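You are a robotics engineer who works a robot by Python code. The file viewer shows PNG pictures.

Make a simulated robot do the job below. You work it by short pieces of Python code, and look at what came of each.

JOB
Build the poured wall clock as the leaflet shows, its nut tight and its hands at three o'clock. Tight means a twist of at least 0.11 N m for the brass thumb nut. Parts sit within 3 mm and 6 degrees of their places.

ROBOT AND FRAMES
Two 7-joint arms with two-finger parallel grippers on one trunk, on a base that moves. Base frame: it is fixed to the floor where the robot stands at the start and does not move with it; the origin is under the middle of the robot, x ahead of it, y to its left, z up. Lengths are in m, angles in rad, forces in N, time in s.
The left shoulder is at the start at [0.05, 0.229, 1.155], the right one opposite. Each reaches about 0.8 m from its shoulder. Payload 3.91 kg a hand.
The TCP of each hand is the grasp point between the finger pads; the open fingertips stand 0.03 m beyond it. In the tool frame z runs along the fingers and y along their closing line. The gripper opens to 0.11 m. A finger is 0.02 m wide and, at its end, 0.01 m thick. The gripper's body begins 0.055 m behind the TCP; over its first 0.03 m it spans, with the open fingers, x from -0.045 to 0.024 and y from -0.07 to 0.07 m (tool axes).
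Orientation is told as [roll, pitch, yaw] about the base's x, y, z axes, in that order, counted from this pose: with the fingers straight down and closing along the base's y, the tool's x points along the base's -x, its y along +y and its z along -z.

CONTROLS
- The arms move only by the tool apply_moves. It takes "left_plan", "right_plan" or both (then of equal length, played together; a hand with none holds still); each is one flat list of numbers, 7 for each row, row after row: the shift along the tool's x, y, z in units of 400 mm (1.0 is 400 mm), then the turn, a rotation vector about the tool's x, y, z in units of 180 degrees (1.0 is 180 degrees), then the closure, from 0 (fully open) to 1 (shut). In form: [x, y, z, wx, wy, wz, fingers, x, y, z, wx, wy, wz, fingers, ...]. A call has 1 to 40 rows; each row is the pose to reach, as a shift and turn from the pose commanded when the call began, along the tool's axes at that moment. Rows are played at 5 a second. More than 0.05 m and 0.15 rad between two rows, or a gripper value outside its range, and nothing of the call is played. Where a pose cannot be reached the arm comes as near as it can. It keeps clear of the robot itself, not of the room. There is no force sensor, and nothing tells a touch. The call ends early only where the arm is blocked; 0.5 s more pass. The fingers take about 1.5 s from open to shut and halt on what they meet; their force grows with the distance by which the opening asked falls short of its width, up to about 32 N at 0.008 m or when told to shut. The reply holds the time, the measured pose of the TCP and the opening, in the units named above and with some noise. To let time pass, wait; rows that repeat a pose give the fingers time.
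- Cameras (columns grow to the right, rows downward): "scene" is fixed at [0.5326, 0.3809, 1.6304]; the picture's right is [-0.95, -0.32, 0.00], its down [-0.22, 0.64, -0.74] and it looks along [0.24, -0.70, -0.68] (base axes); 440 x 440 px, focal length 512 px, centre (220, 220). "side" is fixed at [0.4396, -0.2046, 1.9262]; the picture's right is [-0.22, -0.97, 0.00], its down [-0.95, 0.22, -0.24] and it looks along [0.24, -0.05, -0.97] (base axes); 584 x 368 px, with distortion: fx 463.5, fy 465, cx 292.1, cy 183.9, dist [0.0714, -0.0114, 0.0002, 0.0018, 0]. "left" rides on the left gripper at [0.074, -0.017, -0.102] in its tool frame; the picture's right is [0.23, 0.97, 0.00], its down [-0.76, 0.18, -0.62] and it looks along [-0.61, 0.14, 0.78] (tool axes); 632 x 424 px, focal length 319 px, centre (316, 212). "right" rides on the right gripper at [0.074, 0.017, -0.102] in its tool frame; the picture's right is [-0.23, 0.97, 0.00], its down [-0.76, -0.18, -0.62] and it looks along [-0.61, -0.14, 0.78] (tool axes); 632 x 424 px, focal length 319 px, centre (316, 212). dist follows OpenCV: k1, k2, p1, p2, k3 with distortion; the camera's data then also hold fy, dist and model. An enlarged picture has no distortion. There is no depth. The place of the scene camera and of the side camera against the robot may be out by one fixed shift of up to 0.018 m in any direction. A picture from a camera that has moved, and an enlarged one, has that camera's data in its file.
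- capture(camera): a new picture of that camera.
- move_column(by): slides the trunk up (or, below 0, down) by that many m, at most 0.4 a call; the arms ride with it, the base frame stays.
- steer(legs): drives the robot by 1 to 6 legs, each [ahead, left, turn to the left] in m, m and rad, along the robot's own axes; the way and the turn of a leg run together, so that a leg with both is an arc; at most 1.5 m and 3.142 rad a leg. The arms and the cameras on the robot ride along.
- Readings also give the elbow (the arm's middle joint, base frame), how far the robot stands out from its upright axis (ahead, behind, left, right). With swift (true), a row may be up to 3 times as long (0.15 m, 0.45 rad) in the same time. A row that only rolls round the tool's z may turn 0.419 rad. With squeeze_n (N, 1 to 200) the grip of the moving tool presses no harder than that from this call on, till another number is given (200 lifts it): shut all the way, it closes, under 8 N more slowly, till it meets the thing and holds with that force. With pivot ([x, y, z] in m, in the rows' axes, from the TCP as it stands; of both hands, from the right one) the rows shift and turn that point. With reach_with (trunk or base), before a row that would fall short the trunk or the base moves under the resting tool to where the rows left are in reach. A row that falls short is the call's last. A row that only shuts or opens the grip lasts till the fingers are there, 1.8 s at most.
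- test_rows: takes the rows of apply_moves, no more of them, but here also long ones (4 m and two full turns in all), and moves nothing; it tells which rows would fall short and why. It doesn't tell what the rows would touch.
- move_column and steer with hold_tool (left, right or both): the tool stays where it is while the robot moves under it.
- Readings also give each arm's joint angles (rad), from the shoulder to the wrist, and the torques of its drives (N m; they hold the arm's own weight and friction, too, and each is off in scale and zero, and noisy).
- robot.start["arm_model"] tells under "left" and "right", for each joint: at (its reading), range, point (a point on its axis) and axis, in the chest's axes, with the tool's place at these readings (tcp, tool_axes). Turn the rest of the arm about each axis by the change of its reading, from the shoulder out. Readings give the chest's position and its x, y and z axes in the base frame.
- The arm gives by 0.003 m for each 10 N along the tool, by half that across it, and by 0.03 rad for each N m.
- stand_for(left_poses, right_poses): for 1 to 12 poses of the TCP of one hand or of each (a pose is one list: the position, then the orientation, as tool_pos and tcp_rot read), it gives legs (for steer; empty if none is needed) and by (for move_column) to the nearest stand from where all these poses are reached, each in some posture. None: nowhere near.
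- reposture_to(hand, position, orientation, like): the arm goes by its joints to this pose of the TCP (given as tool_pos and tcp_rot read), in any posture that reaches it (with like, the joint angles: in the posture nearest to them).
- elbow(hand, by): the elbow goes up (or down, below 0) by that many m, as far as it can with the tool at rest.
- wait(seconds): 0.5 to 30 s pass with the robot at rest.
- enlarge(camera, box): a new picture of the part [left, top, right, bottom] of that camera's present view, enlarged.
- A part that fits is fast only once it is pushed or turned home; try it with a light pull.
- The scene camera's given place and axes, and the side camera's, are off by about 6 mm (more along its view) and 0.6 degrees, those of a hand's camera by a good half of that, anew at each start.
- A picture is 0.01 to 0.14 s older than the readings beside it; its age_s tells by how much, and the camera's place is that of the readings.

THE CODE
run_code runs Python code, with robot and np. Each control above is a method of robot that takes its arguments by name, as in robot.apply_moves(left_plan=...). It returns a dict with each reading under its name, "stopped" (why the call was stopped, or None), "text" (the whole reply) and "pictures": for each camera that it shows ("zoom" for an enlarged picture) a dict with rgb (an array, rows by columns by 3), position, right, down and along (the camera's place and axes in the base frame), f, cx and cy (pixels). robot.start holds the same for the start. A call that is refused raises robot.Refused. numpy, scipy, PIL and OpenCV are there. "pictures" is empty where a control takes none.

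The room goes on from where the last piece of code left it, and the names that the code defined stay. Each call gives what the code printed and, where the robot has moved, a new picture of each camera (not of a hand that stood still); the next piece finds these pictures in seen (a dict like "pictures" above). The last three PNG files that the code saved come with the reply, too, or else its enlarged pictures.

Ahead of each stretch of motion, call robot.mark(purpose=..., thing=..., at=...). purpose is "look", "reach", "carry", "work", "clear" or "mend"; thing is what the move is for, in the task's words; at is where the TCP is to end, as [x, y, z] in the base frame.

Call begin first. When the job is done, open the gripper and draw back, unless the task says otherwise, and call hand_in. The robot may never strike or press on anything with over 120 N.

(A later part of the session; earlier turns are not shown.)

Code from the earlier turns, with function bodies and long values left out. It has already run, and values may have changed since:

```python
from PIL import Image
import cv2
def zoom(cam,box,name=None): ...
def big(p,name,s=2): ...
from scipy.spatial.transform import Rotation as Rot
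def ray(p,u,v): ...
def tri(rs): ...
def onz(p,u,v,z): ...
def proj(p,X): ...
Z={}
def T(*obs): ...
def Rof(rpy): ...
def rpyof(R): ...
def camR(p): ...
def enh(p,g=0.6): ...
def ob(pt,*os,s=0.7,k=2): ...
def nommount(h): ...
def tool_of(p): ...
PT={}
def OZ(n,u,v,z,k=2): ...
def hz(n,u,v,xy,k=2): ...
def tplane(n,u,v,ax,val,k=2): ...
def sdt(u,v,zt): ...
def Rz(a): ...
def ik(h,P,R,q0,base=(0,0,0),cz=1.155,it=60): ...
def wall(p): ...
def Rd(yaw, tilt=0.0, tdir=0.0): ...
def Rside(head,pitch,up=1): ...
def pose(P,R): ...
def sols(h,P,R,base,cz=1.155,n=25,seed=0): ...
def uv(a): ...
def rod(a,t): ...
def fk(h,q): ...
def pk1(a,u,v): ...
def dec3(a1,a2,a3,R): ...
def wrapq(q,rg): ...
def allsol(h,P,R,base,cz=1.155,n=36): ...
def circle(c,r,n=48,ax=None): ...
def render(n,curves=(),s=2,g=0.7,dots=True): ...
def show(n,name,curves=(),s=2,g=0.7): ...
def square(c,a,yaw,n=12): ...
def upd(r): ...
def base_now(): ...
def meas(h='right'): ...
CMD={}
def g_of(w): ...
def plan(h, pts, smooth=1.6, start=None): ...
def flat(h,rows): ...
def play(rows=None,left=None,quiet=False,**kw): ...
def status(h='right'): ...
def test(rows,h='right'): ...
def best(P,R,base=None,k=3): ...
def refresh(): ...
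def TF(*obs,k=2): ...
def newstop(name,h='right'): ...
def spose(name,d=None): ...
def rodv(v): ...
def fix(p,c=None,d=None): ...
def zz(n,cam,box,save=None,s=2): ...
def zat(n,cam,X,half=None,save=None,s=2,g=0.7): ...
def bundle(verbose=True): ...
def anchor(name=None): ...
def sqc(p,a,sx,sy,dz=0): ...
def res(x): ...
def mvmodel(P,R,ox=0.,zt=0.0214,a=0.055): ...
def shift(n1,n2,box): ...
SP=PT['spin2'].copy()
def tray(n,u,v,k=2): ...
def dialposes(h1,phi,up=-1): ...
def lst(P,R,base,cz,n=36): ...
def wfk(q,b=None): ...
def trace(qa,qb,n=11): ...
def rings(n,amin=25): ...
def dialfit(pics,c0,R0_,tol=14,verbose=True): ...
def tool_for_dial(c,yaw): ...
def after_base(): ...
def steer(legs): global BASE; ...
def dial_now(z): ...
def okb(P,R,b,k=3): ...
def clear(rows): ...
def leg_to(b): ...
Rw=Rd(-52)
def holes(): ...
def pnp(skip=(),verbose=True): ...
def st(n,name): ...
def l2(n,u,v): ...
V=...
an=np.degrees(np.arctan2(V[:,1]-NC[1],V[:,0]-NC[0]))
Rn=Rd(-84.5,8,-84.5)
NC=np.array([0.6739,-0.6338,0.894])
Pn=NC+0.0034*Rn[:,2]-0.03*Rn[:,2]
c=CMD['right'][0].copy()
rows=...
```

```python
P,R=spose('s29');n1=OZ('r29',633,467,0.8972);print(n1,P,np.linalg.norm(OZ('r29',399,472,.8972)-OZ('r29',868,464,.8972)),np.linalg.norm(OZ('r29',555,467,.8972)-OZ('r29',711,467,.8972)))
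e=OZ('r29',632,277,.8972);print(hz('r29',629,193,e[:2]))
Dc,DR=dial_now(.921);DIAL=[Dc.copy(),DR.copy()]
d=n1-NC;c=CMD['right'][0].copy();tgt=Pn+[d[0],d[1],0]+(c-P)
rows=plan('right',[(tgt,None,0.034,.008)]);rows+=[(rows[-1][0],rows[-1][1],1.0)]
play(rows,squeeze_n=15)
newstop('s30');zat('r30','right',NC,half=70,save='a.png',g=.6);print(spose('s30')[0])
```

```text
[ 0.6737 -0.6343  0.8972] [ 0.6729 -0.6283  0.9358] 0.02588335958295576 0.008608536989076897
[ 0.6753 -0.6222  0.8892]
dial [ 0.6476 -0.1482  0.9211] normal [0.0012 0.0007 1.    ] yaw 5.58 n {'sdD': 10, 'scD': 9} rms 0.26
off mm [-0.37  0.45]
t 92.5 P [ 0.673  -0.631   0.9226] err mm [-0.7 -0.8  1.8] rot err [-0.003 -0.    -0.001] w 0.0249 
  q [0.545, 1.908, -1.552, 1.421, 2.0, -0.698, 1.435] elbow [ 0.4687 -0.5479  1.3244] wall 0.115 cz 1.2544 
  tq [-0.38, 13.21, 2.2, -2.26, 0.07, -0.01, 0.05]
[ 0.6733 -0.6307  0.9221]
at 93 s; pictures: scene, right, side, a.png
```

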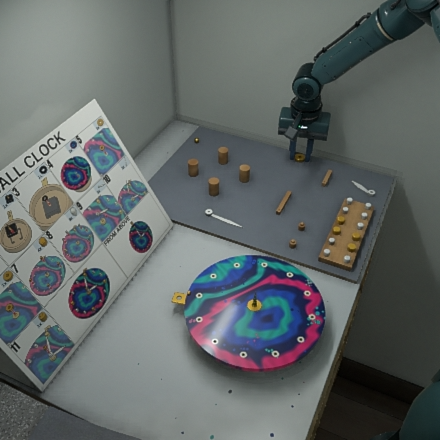

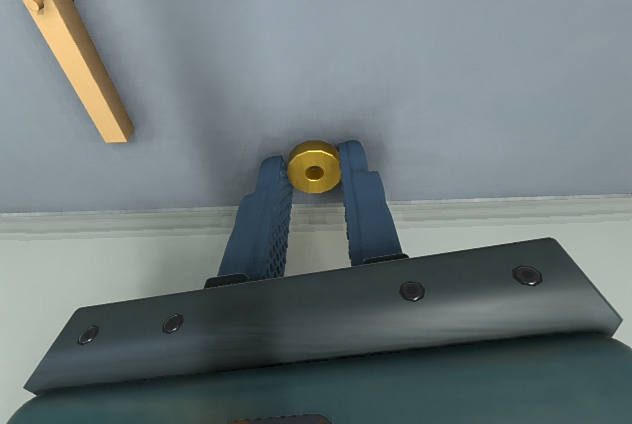

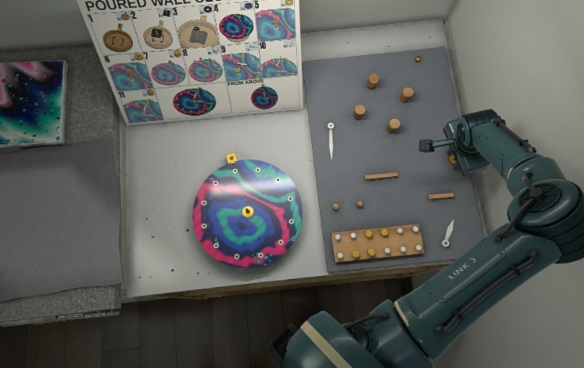

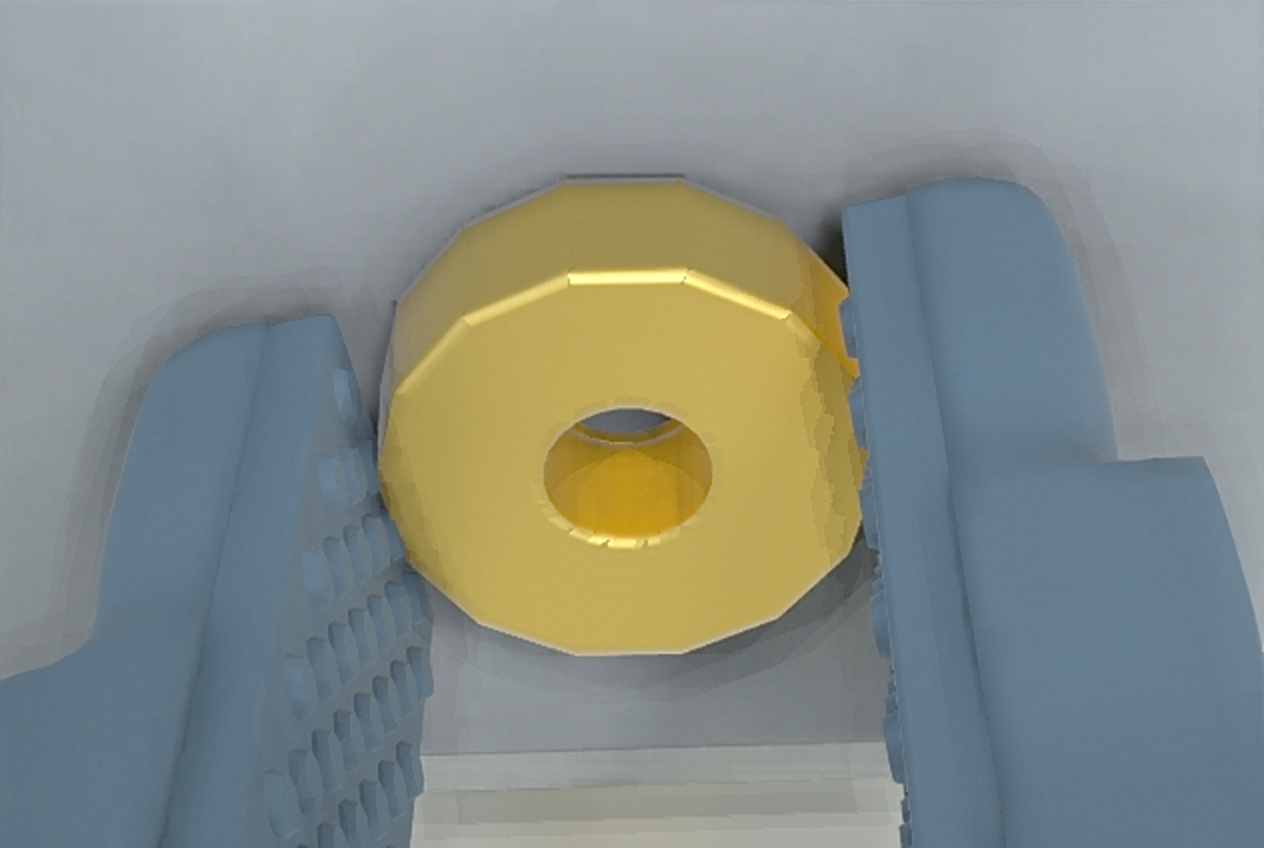

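```python
P,R=spose('s30');NT=R.T@(OZ('r30',628,473,0.897)-P);NAX=R.T@np.array([0,0,1.]);print(NT,NAX)
SPh=SP+Rw@np.array([0.0002,-.0002,0])   # spindle as the hand camera saw it
Rn2=Rz(np.radians(100))@Rn;c=CMD['right'][0].copy()
Ph=np.array([SPh[0],SPh[1],0.971])-Rn2@NT
robot.mark(purpose='carry',thing='brass thumb nut',at=[float(Ph[0]),float(Ph[1]),0.959])
rows=plan('right',[(c+[0,.012,.045],None,None,.02),([.67,-.56,1.01],None,None,.04),([Ph[0],Ph[1],1.012],Rn2,None,.045),(Ph,None,None,.015)]);clear(rows);test(rows);play(rows)
newstop('s31');P,R=pnp();print(P,P+R@NT-SPh,R@NAX)
zat('r31','right',SP,half=70);show('r31','a.png',[np.array([[SPh[0],SPh[1],z] for z in np.linspace(.925,.9585,5)]),circle(P+R@NT,.0043,24)],g=.6);zat('sc31','scene',SP,half=30,save='b.png',g=.6)
```

```text
[-0.0003  0.      0.0254] [-0.1427  0.0005 -0.9898]
lowest 0.896 wall 0.017 wrist z 1.115 wrist wall 0.086
every row is in reach
t 96.9 P [ 0.6439 -0.15    0.9949] err mm [-0.2 -0.3 -1.3] rot err [-0.006  0.001 -0.001] w 0.0249 
  q [0.552, 1.103, -0.667, 2.211, 1.082, -1.705, 1.168] elbow [ 0.5681 -0.4471  1.1353] wall 0.227 cz 1.2541 
  tq [7.43, 6.78, 4.21, 2.57, 0.07, 0.0, 0.11]
pnp [0, 2, 3, 4, 9, 10] [-0.5 -0.9 -0.2 -0.4  1.   1.5 -0.8 -0.2 -0.1  1.4  0.8 -1.4] d [-0.8 -0.7 -0.4 -0.2  1.2  0.3]
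[ 0.6439 -0.1509  0.9941] [-0.0003 -0.0013  0.0104] [0.0044 0.007  1.    ]
at 97 s; pictures: scene, right, side, a.png, b.png
```

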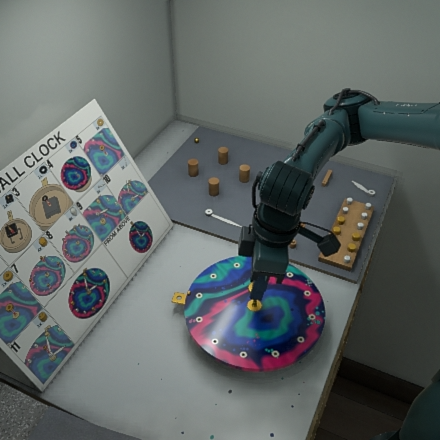

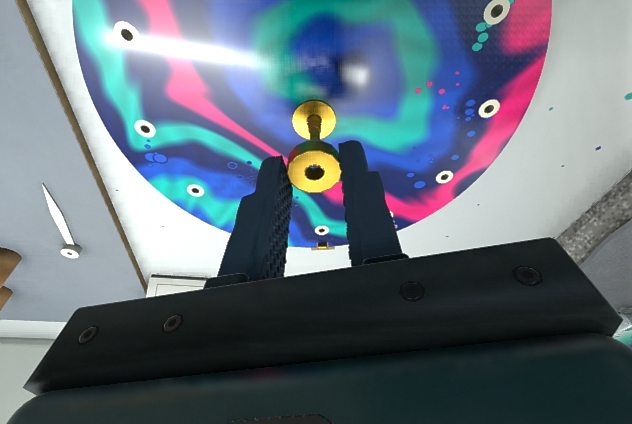

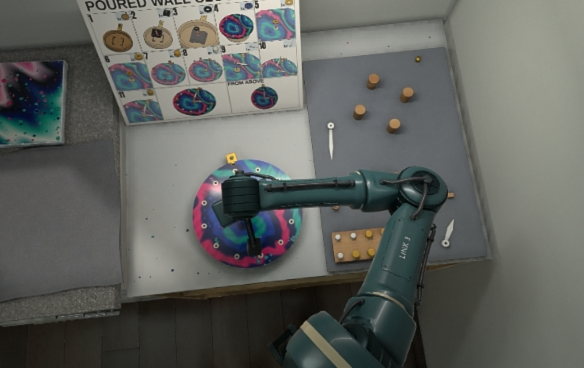

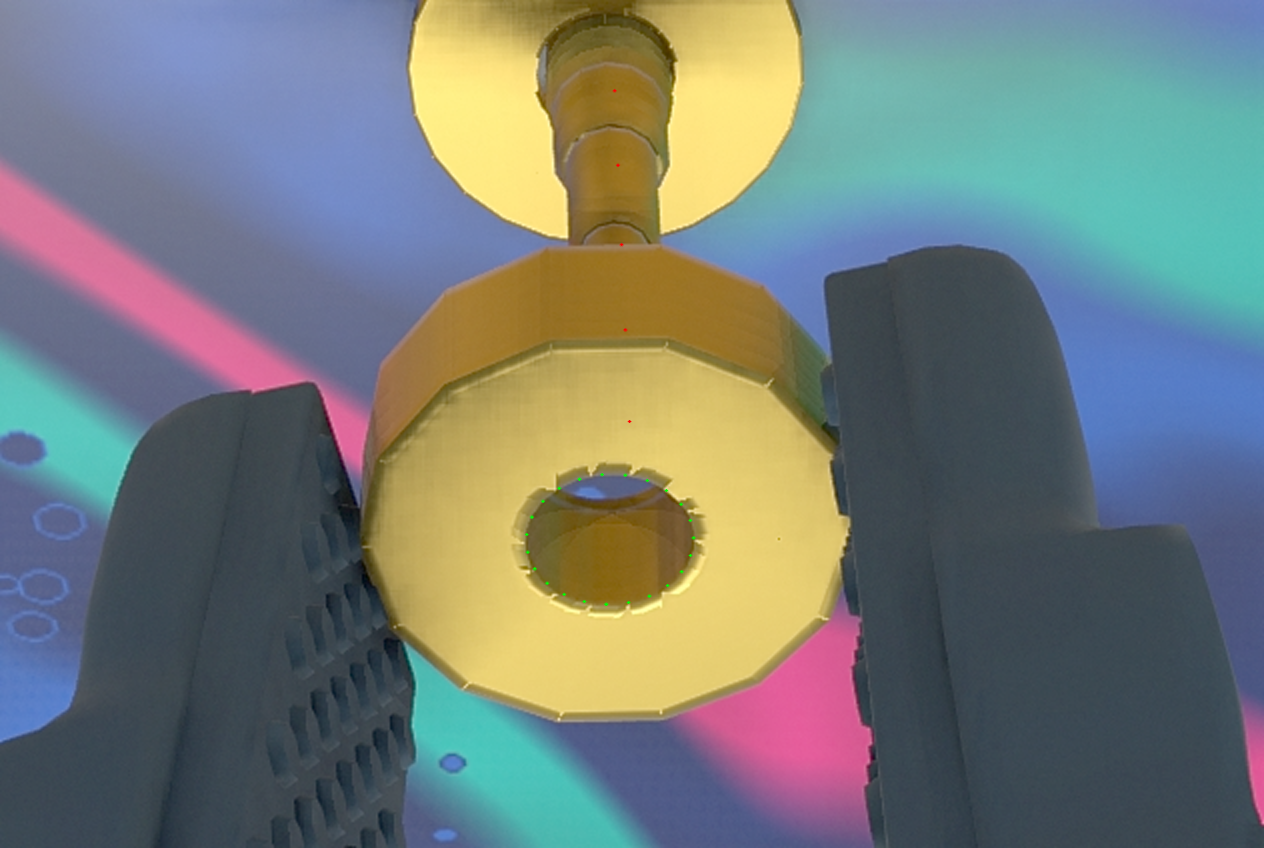

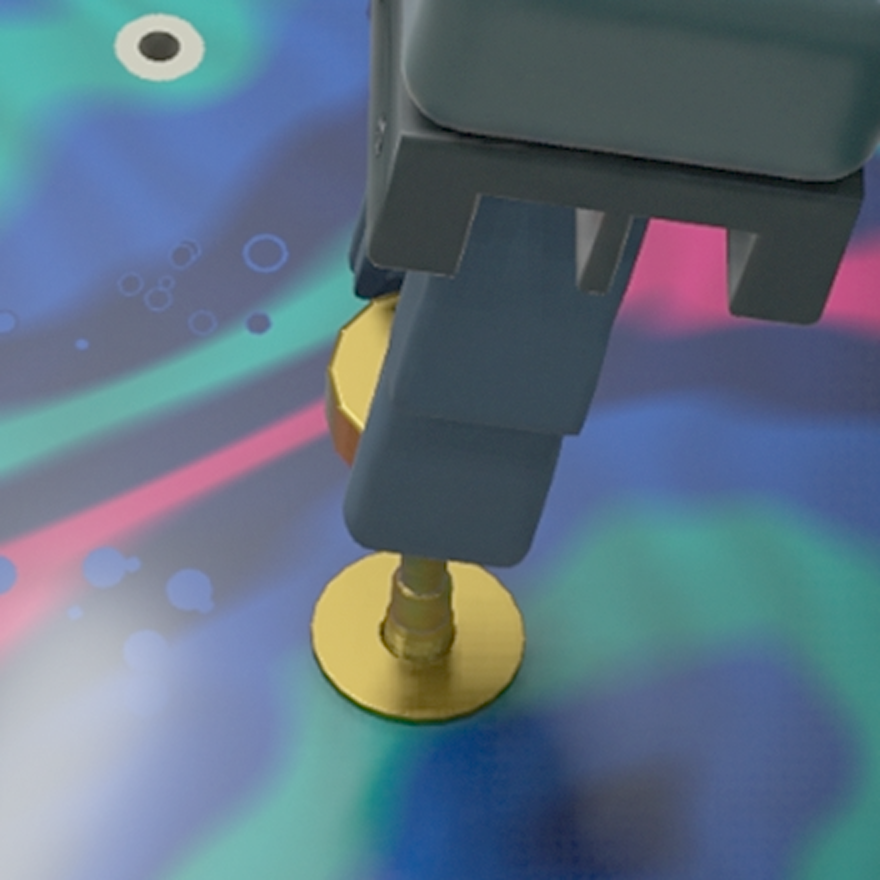

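```python
SPh=SP+np.array([-.0002,-.0002,0])
c=CMD['right'][0].copy();d=SPh-(P+R@NT);zt=(P+R@NT)[2]
play(plan('right',[(c+[d[0],d[1],-.004],None,None,.005),(c+[d[0],d[1],0.9425-zt],None,None,.01)]))
newstop('s32');P,R=pnp();print(P,P+R@NT-SPh,R@NAX)
zat('r32','right',[SP[0],SP[1],.942],half=70);show('r32','a.png',[np.array([[SPh[0],SPh[1],z] for z in np.linspace(.9425,.9585,3)]),circle(P+R@NT,.0043,24)],g=.6)
```

```text
t 98.2 P [ 0.6449 -0.1474  0.9684] err mm [ 0.5  1.2 -1.4] rot err [-0.005 -0.001 -0.002] w 0.0249 
  q [0.504, 1.089, -0.7, 2.182, 1.019, -1.648, 1.159] elbow [ 0.5609 -0.4496  1.125 ] wall 0.224 cz 1.2541 
  tq [6.55, 6.36, 3.95, 2.64, -0.04, 0.08, 0.07]
pnp [2, 3, 4, 9, 10] [-0.1 -1.1  1.   1.2 -1.  -0.2 -0.3  1.1  0.8 -2.2] d [-1.3 -2.  -0.1 -0.3  0.9  0.6]
[ 0.6438 -0.1495  0.9683] [-0.0004  0.0003 -0.0154] [0.003  0.0057 1.    ]
at 98 s; pictures: scene, right, side, a.png
```

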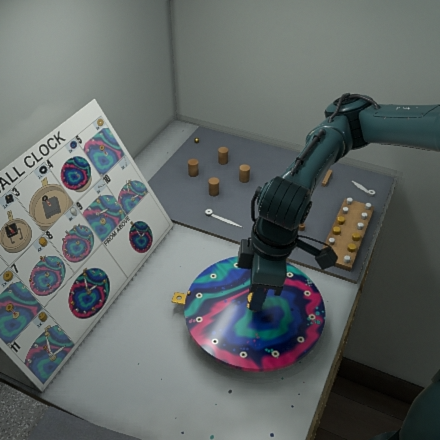

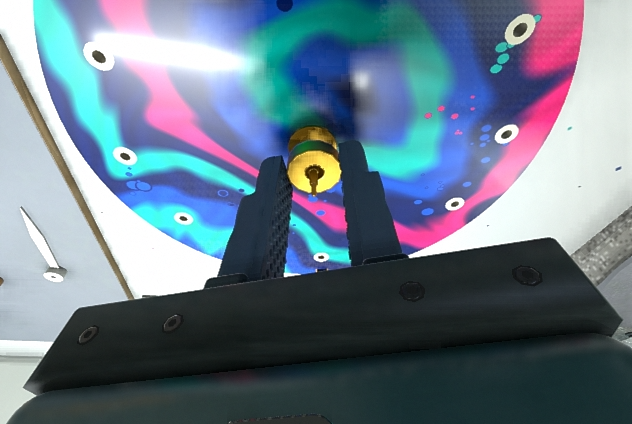

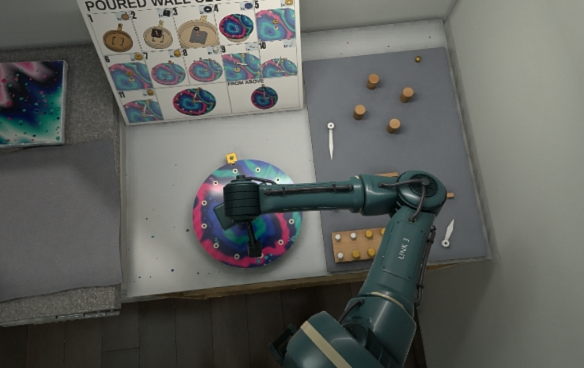

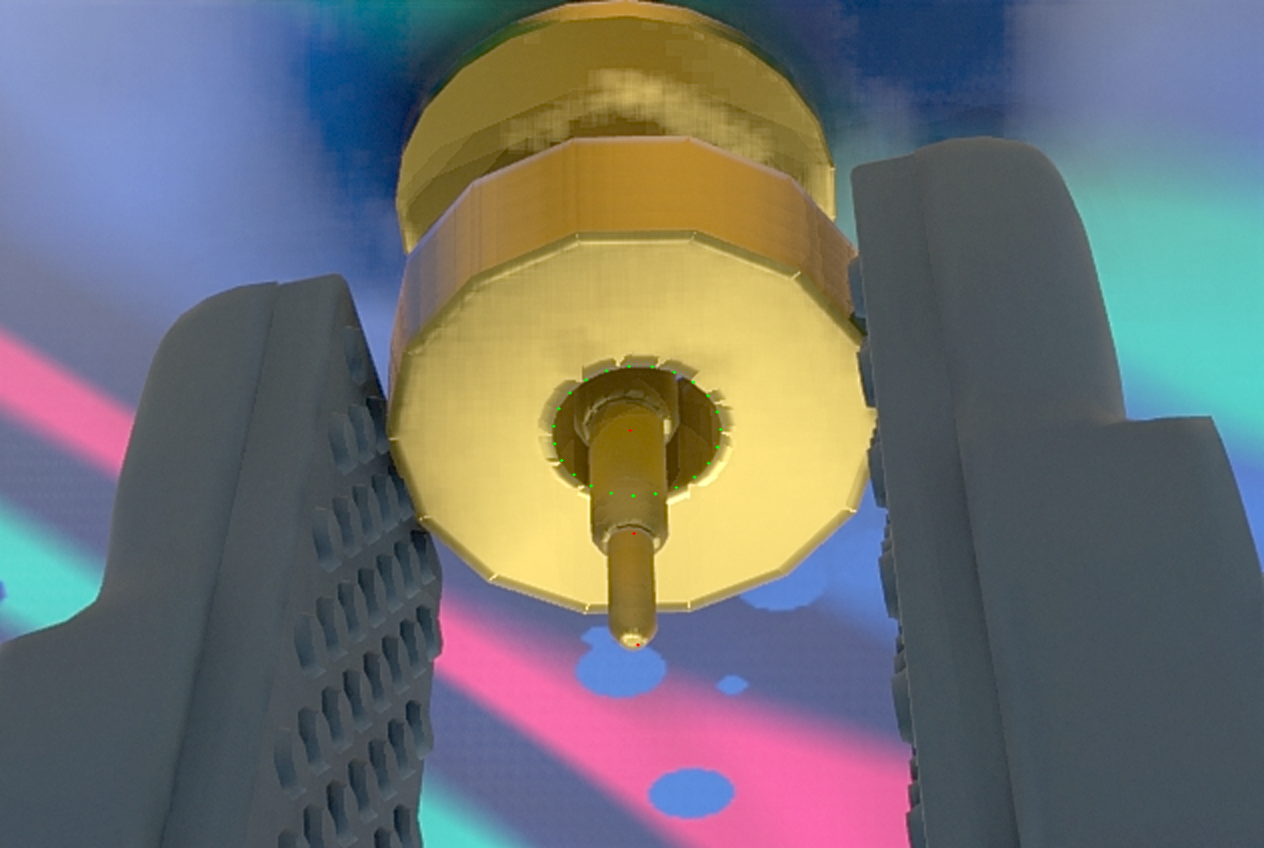

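```python
SPh=SPh+np.array([-.0002,-.00025,0])
c=CMD['right'][0].copy();d=SPh-(P+R@NT)
play(plan('right',[(c+[d[0],d[1],-.001],None,None,.002),(c+[d[0],d[1],-.0098],None,None,.003)]))
newstop('s33');P,R=pnp();print(P,P+R@NT-SPh,(P+R@NT)[2])
zat('r33','right',[SP[0],SP[1],.936],half=70);show('r33','a.png',[np.array([[SPh[0],SPh[1],z] for z in np.linspace(.9425,.9585,3)]),circle(P+R@NT,.0043,24)],g=.6)
```

```text
t 99.5 P [ 0.6438 -0.1493  0.9615] err mm [-0.8 -0.1  1.5] rot err [-0.002 -0.002 -0.001] w 0.0249 
  q [0.489, 1.089, -0.707, 2.173, 1.002, -1.627, 1.154] elbow [ 0.561  -0.4503  1.1211] wall 0.223 cz 1.2544 
  tq [4.84, 6.14, 2.79, 2.17, -0.05, 0.23, 0.09]
pnp [2, 3, 4, 10] [-0.7 -0.7  0.9  1.4 -0.3 -0.1  0.2 -0.6] d [-1.1 -0.7 -0.8 -0.6  0.4  1.2]
[ 0.644  -0.1501  0.961 ] [ 0.0001  0.     -0.0226] 0.9358720976964123
at 100 s; pictures: scene, right, side, a.png
```

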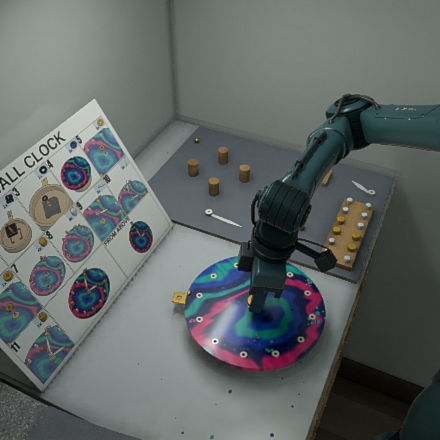

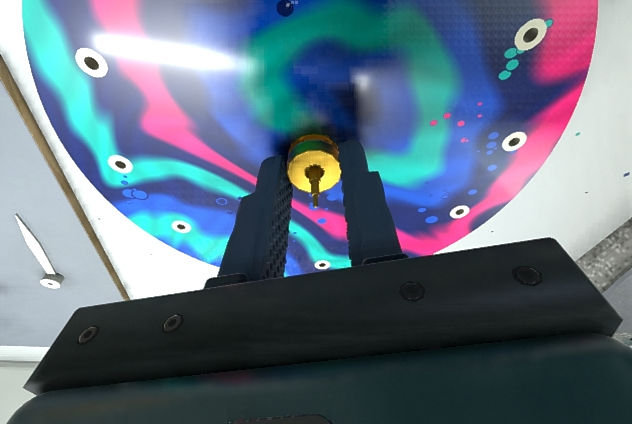

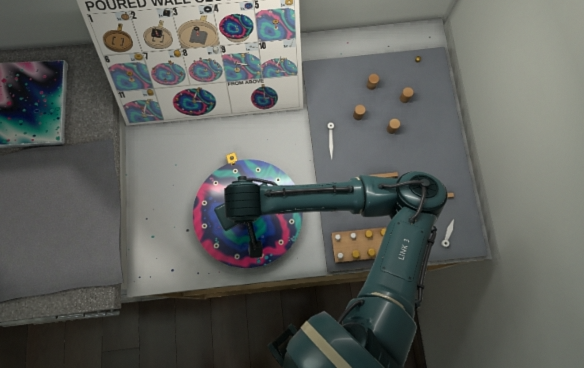

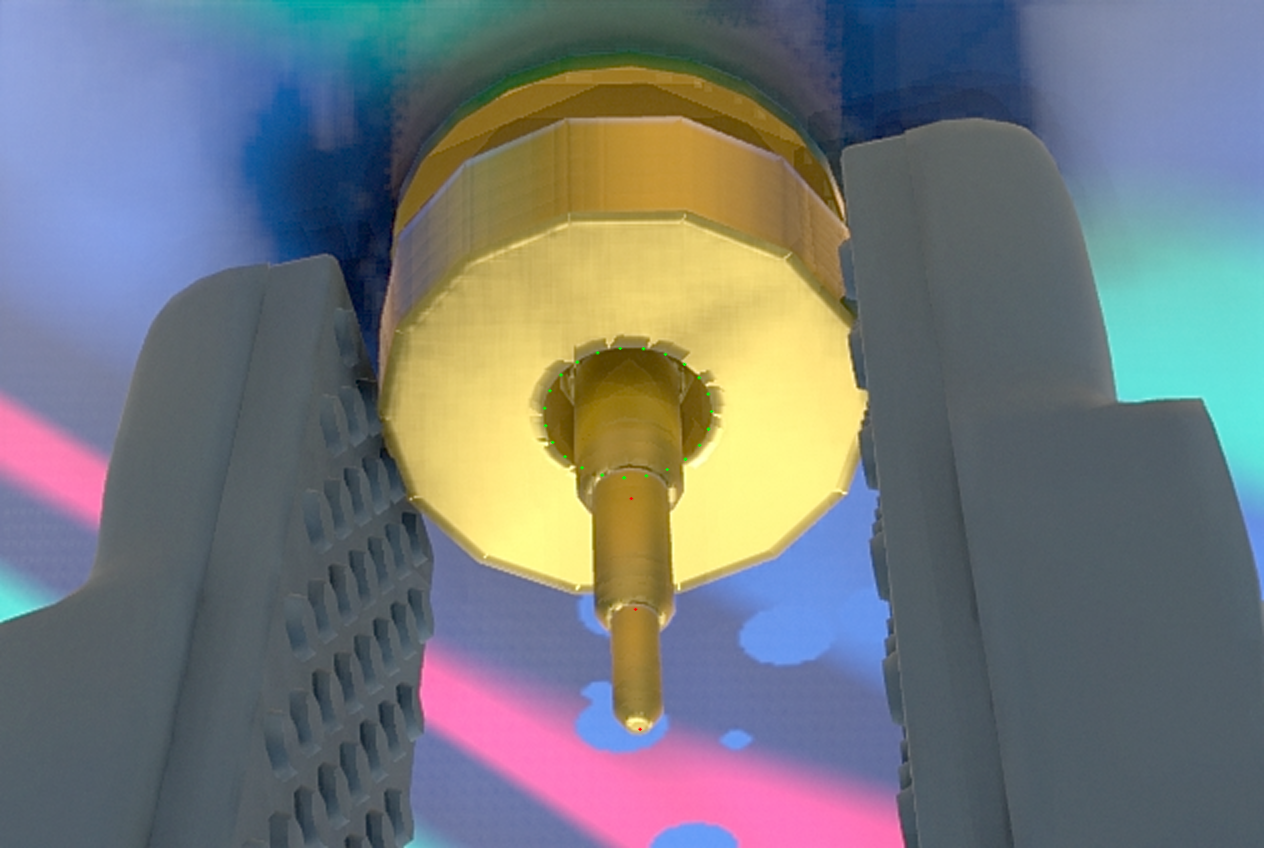

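```python
FL=360/14
c=CMD['right'];Pc=c[0].copy()
offc=np.array([Pc[0]-P[0],Pc[1]-P[1],0.0])     # commanded minus true, sideways
Pz=np.array([SPh[0],SPh[1],0.9588])+offc+[0,0,.0008]
YAW=15.5
def roll_rows(y0,y1,P,g,step=0.40,P1=None):
    n=int(np.ceil(abs(np.radians(y1-y0))/step));P1=P if P1 is None else P1
    return [(P+(P1-P)*i/n,Rd(y0+(y1-y0)*i/n),g) for i in range(1,n+1)]
go=g_of(0.034)
rows=[(Pc+[0,0,.002],c[1],1.0),(Pc+[0,0,.002],c[1],go)]+plan('right',[(Pz,Rd(YAW),None,.01,0.08)],smooth=1.0,start=(Pc+[0,0,.002],c[1],go))
r2=roll_rows(YAW,YAW+9*FL,Pz,go);test(rows+r2)
robot.mark(purpose='work',thing='brass thumb nut',at=list(map(float,Pz)))
play(rows+r2);YAW+=9*FL
newstop('s34');P,R=pnp();print(P,P-SPh)
zat('r34','right',[SP[0],SP[1],.936],half=70);show('r34','a.png',[np.array([[SPh[0],SPh[1],z] for z in np.linspace(.9425,.9585,3)]),circle([SPh[0],SPh[1],.9359],.0043,24)],g=.6);zat('sc34','scene',[SP[0],SP[1],.935],half=30,save='b.png',g=.6)
test(roll_rows(YAW,YAW-13*FL,Pz,go))
```

```text
right hand would fall short: row 14, 15, 16 (row 14: joint 6, 7 at its end (1 is at the shoulder); short by 0.001 m and 0.873 rad; another posture of the arm reaches the last pose; with reach_with the robot looks for a place from which the rows are in reach)
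t 103.4 P [ 0.6494 -0.15    0.958 ] err mm [ 1.2 -1.8 -1.6] rot err [-0.003 -0.003 -0.002] w 0.0339 
  q [0.806, 1.141, -1.042, 2.063, 1.222, -1.552, -2.889] elbow [ 0.5862 -0.4408  1.1637] wall 0.236 cz 1.2543 
  tq [7.34, 5.86, 4.38, 2.29, 0.1, 0.08, 0.1]
pnp [1, 2, 6, 7] [ 0.7 -0.9 -1.1  0.2 -1.3 -0.4  0.8  2.3] d [-0.7  1.2  0.7  0.3  0.4  1. ]
[ 0.6487 -0.1481  0.9586] [0.0011 0.001  0.0001]
right hand would fall short: row 9, 10, 11, 12, 13, 14, 15 (row 9: joint 7 at its end (1 is at the shoulder); short by 0.0 m and 2.601 rad; another posture of the arm reaches the last pose; with reach_with the robot looks for a place from which the rows are in reach)
at 103 s; pictures: scene, right, side, a.png, b.png
```

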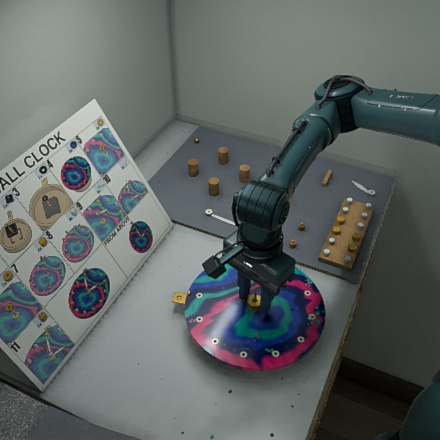

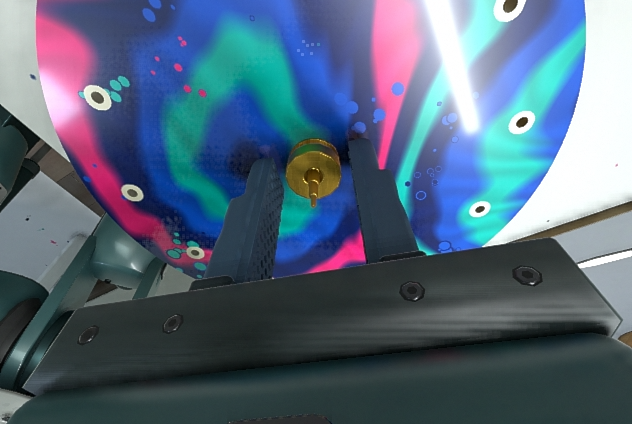

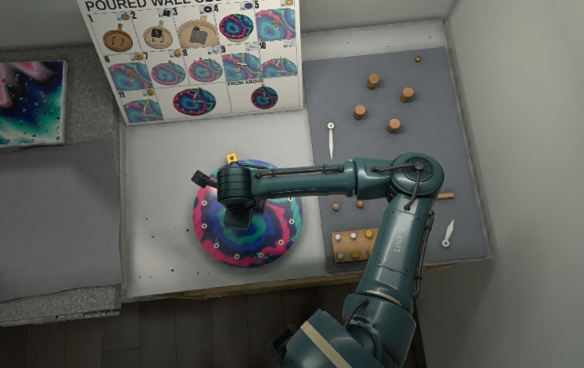

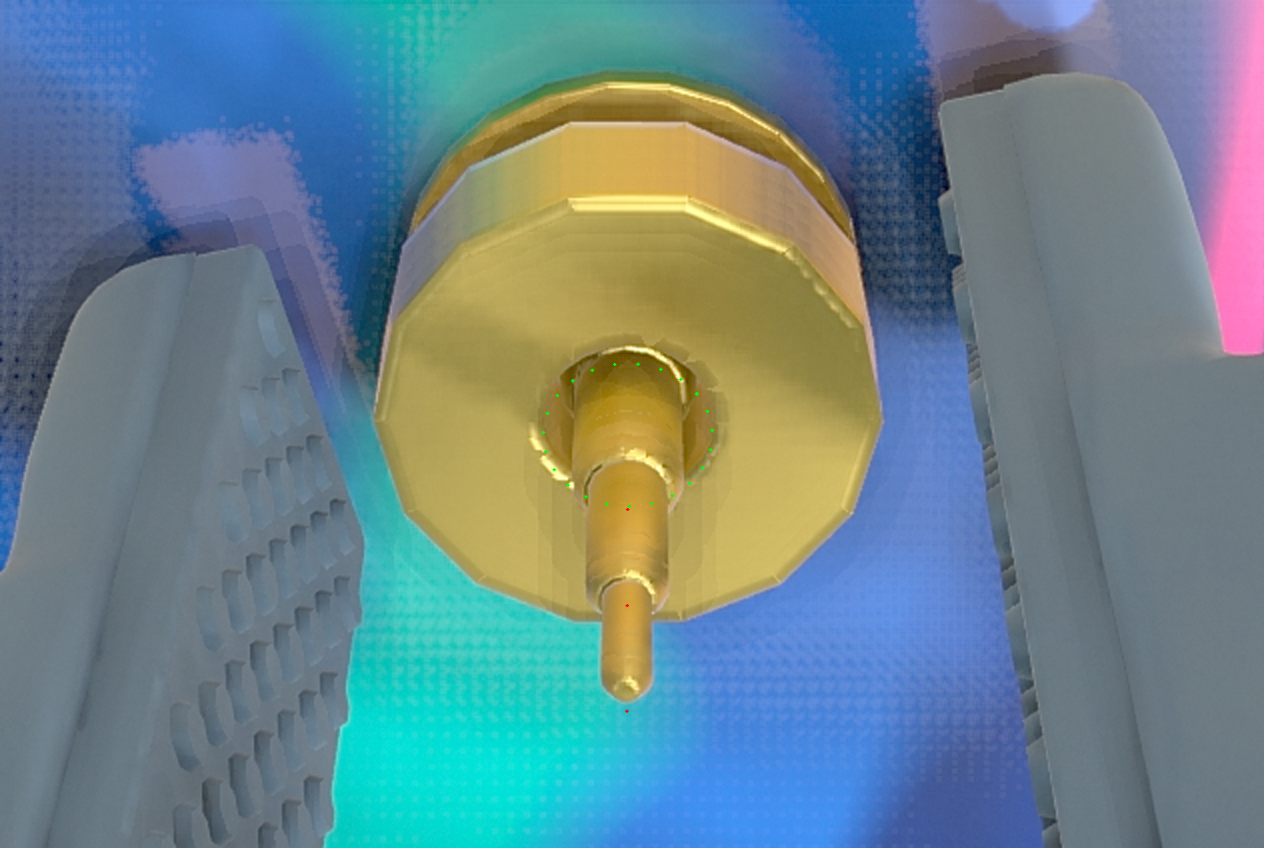

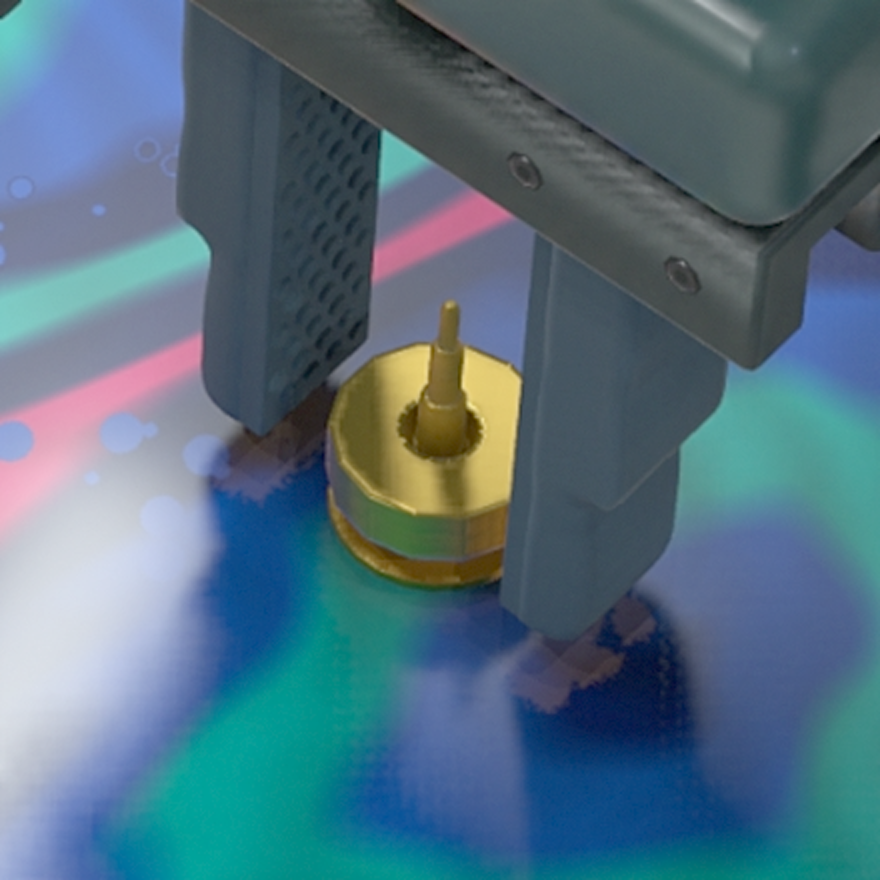

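```python
def flat(h,rows):
    P0,R0_,_=CMD[h];out=[];prev=np.zeros(3)
    for P,R,g in rows:
        rv=Rot.from_matrix(R0_.T@R).as_rotvec();a=np.linalg.norm(rv)
        if a>1e-6:
            c=[rv/a*(a+2*np.pi*k) for k in (-2,-1,0,1)];rv=min(c,key=lambda v:np.linalg.norm(v-prev))
        prev=rv;out+=list(R0_.T@(P-P0)/0.4)+list(rv/np.pi)+[g]
    return [float(x) for x in out]
def bysize(n,a,b,D):
    zs=np.linspace(.0,.06,601);ds=[np.linalg.norm(tplane(n,*a,2,z)-tplane(n,*b,2,z)) for z in zs];z=np.interp(D,ds,zs)
    return (tplane(n,*a,2,z)+tplane(n,*b,2,z))/2
print(bysize('r34',(375,416),(883,422),.0259),bysize('r34',(375,416),(883,422),.026),tplane('r34',629,419,2,.0227))
print('earlier',bysize('r33',(379,413),(869,400),.0259))
print(OZ('sc34',440,429,.9359),hz('sc34',440,429,SP[:2]),hz('sc34',451,303,SP[:2]))
test(roll_rows(YAW,YAW-13*FL,Pz,go))
```

```text
[-0.0007 -0.0005  0.0233] [-0.001  -0.0005  0.0238] [-0.0003 -0.0004  0.0227]
earlier [-0.002  -0.0006  0.0292]
[ 0.648  -0.149   0.9359] [ 0.648  -0.1487  0.9363] [ 0.6478 -0.1487  0.959 ]
every row is in reach
at 103 s; pictures: scene, side
```

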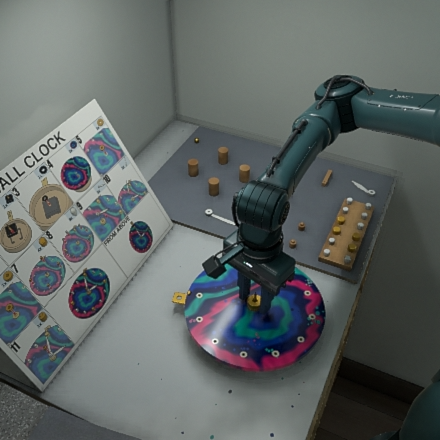

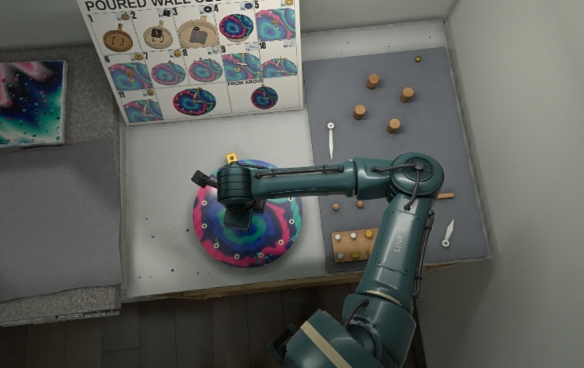

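```python
Pz=CMD['right'][0]+[-.0006,-.0004,0]
def nutlook(tag,save=True):
    newstop(tag);P,R=pnp(verbose=False)
    zat('rN','right',[SP[0],SP[1],.934],half=70);zat('scN','scene',[SP[0],SP[1],.935],half=30);zat('sdL','side',PT['hole2'],half=49)
    if save: show('rN','a.png',g=.6);show('scN','b.png',g=.6)
    print('pnp P',P);return P,R
zat('sdL0','side',PT['hole2'],half=49)
R_=Rd(YAW)
rows=[(Pz,R_,go),(Pz,R_,1.0),(Pz-[0,0,.0012],R_,1.0)]+roll_rows(YAW,YAW-13*FL,Pz-[0,0,.0012],1.0,step=.36)
play(rows,squeeze_n=6);YAW-=13*FL
P,R=nutlook('s35')
```

```text
t 108.6 P [ 0.6483 -0.1488  0.958 ] err mm [ 0.7 -0.2 -0.4] rot err [-0.     0.003 -0.004] w 0.0247 
  q [0.377, 0.904, -0.471, 2.058, 1.019, -1.841, 2.801] elbow [ 0.5468 -0.4229  1.0769] wall 0.249 cz 1.2549 
  tq [7.18, 6.34, 3.72, 3.21, 0.03, -0.08, 0.04]
pnp P [ 0.648  -0.1481  0.9572]
at 109 s; pictures: scene, right, side, a.png, b.png
```

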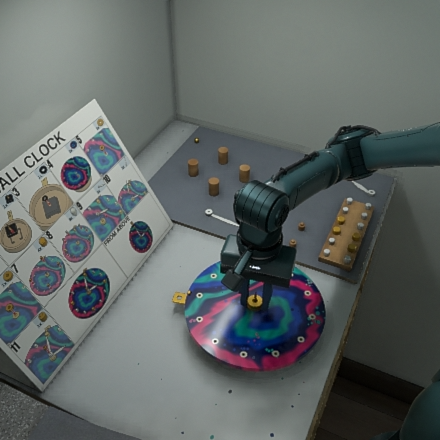

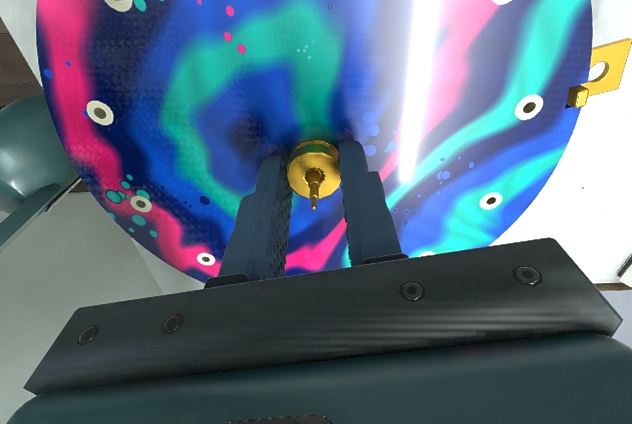

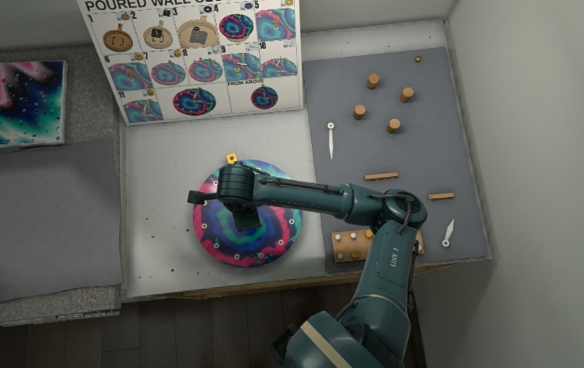

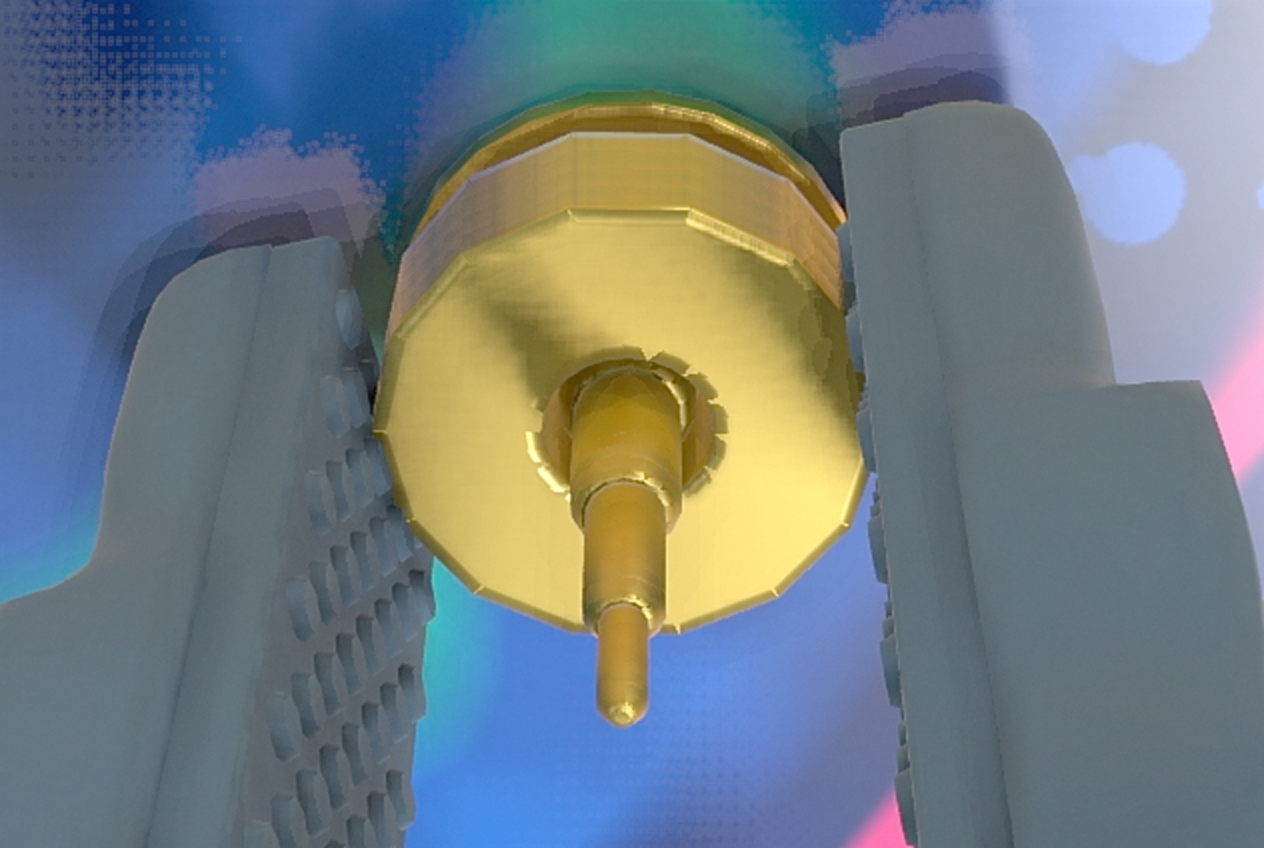

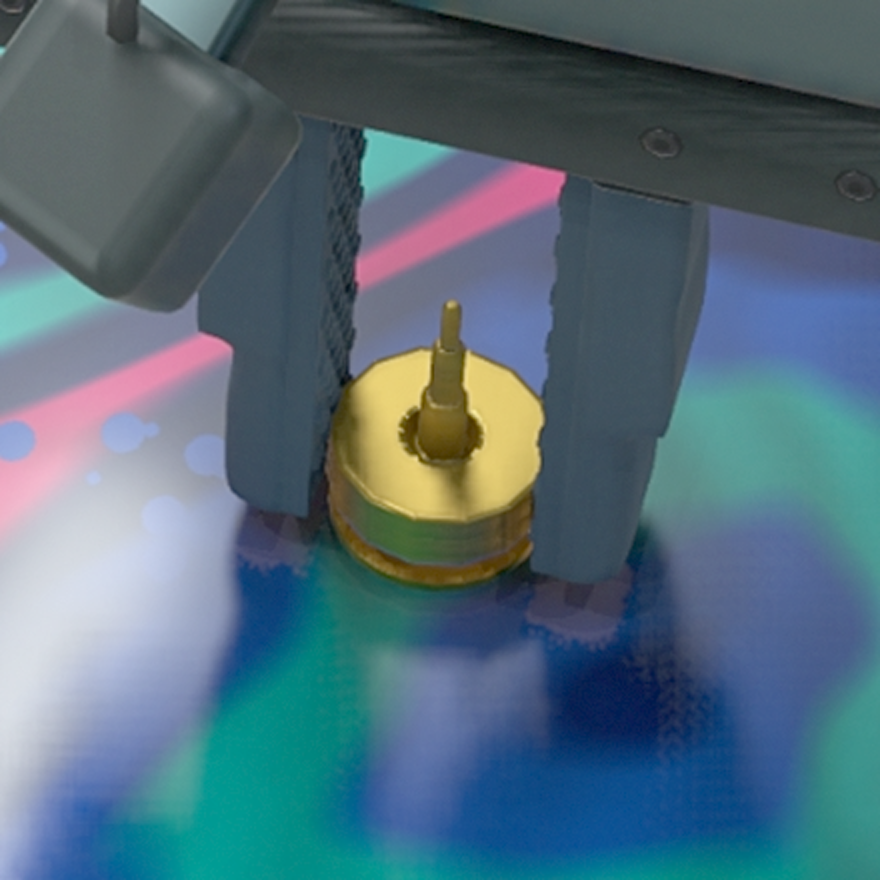

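```python
def nuttop():
    zat('scN','scene',[SP[0],SP[1],.935],half=30)
    a=Z['scN']['rgb'].astype(float);col=a[150:215,205:212];y=(col[...,0]-col[...,2]).mean(1)
    return a
Z['scN1']=dict(Z['scN'])
def stroke(n=13,dz=0.00093,sq=6,back=13):
    global YAW
    P0=CMD['right'][0].copy();R_=Rd(YAW)
    rows=[(P0,R_,go)]+roll_rows(YAW,YAW+back*FL,P0,go);YAW+=back*FL
    P1=P0-[0,0,dz]
    rows+=[(P0,Rd(YAW),1.0),(P1,Rd(YAW),1.0)]+roll_rows(YAW,YAW-n*FL,P1,1.0,step=.38);YAW-=n*FL
    play(rows,squeeze_n=sq)
for k in range(2):
    stroke();zat('scN','scene',[SP[0],SP[1],.935],half=30);print('nut',shift('scN1','scN',(380,490,500,535)),'spindle',shift('scN1','scN',(430,290,472,350)));Z['scN1']=dict(Z['scN'])
P,R=nutlook('s36')
```

```text
t 117.1 P [ 0.6477 -0.1484  0.9544] err mm [ 0.1  0.2 -3.1] rot err [-0.002  0.003 -0.007] w 0.024 
  q [0.37, 0.899, -0.464, 2.058, 1.011, -1.847, 2.8] elbow [ 0.543  -0.4212  1.0742] wall 0.25 cz 1.2545 
  tq [7.86, 6.32, 4.61, 3.57, 0.05, -0.06, 0.08]
nut (array([ 0.8766, -0.2677]), np.float32(0.9807486)) spindle (array([ 0.6961, -2.8374]), np.float32(0.89655733))
t 125.6 P [ 0.648  -0.1496  0.9557] err mm [ 0.4 -1.  -0.8] rot err [-0.003  0.004 -0.005] w 0.025 
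  q [0.384, 0.913, -0.487, 2.058, 1.023, -1.834, 2.808] elbow [ 0.5494 -0.4273  1.0784] wall 0.245 cz 1.2542 
  tq [7.51, 6.1, 3.82, 3.37, 0.11, -0.11, 0.1]
nut (array([1.1676, 5.8624]), np.float32(0.9875786)) spindle (array([0.9636, 3.1459]), np.float32(0.95825016))
pnp P [ 0.648  -0.1482  0.9555]
at 126 s; pictures: scene, side, a.png, b.png
```

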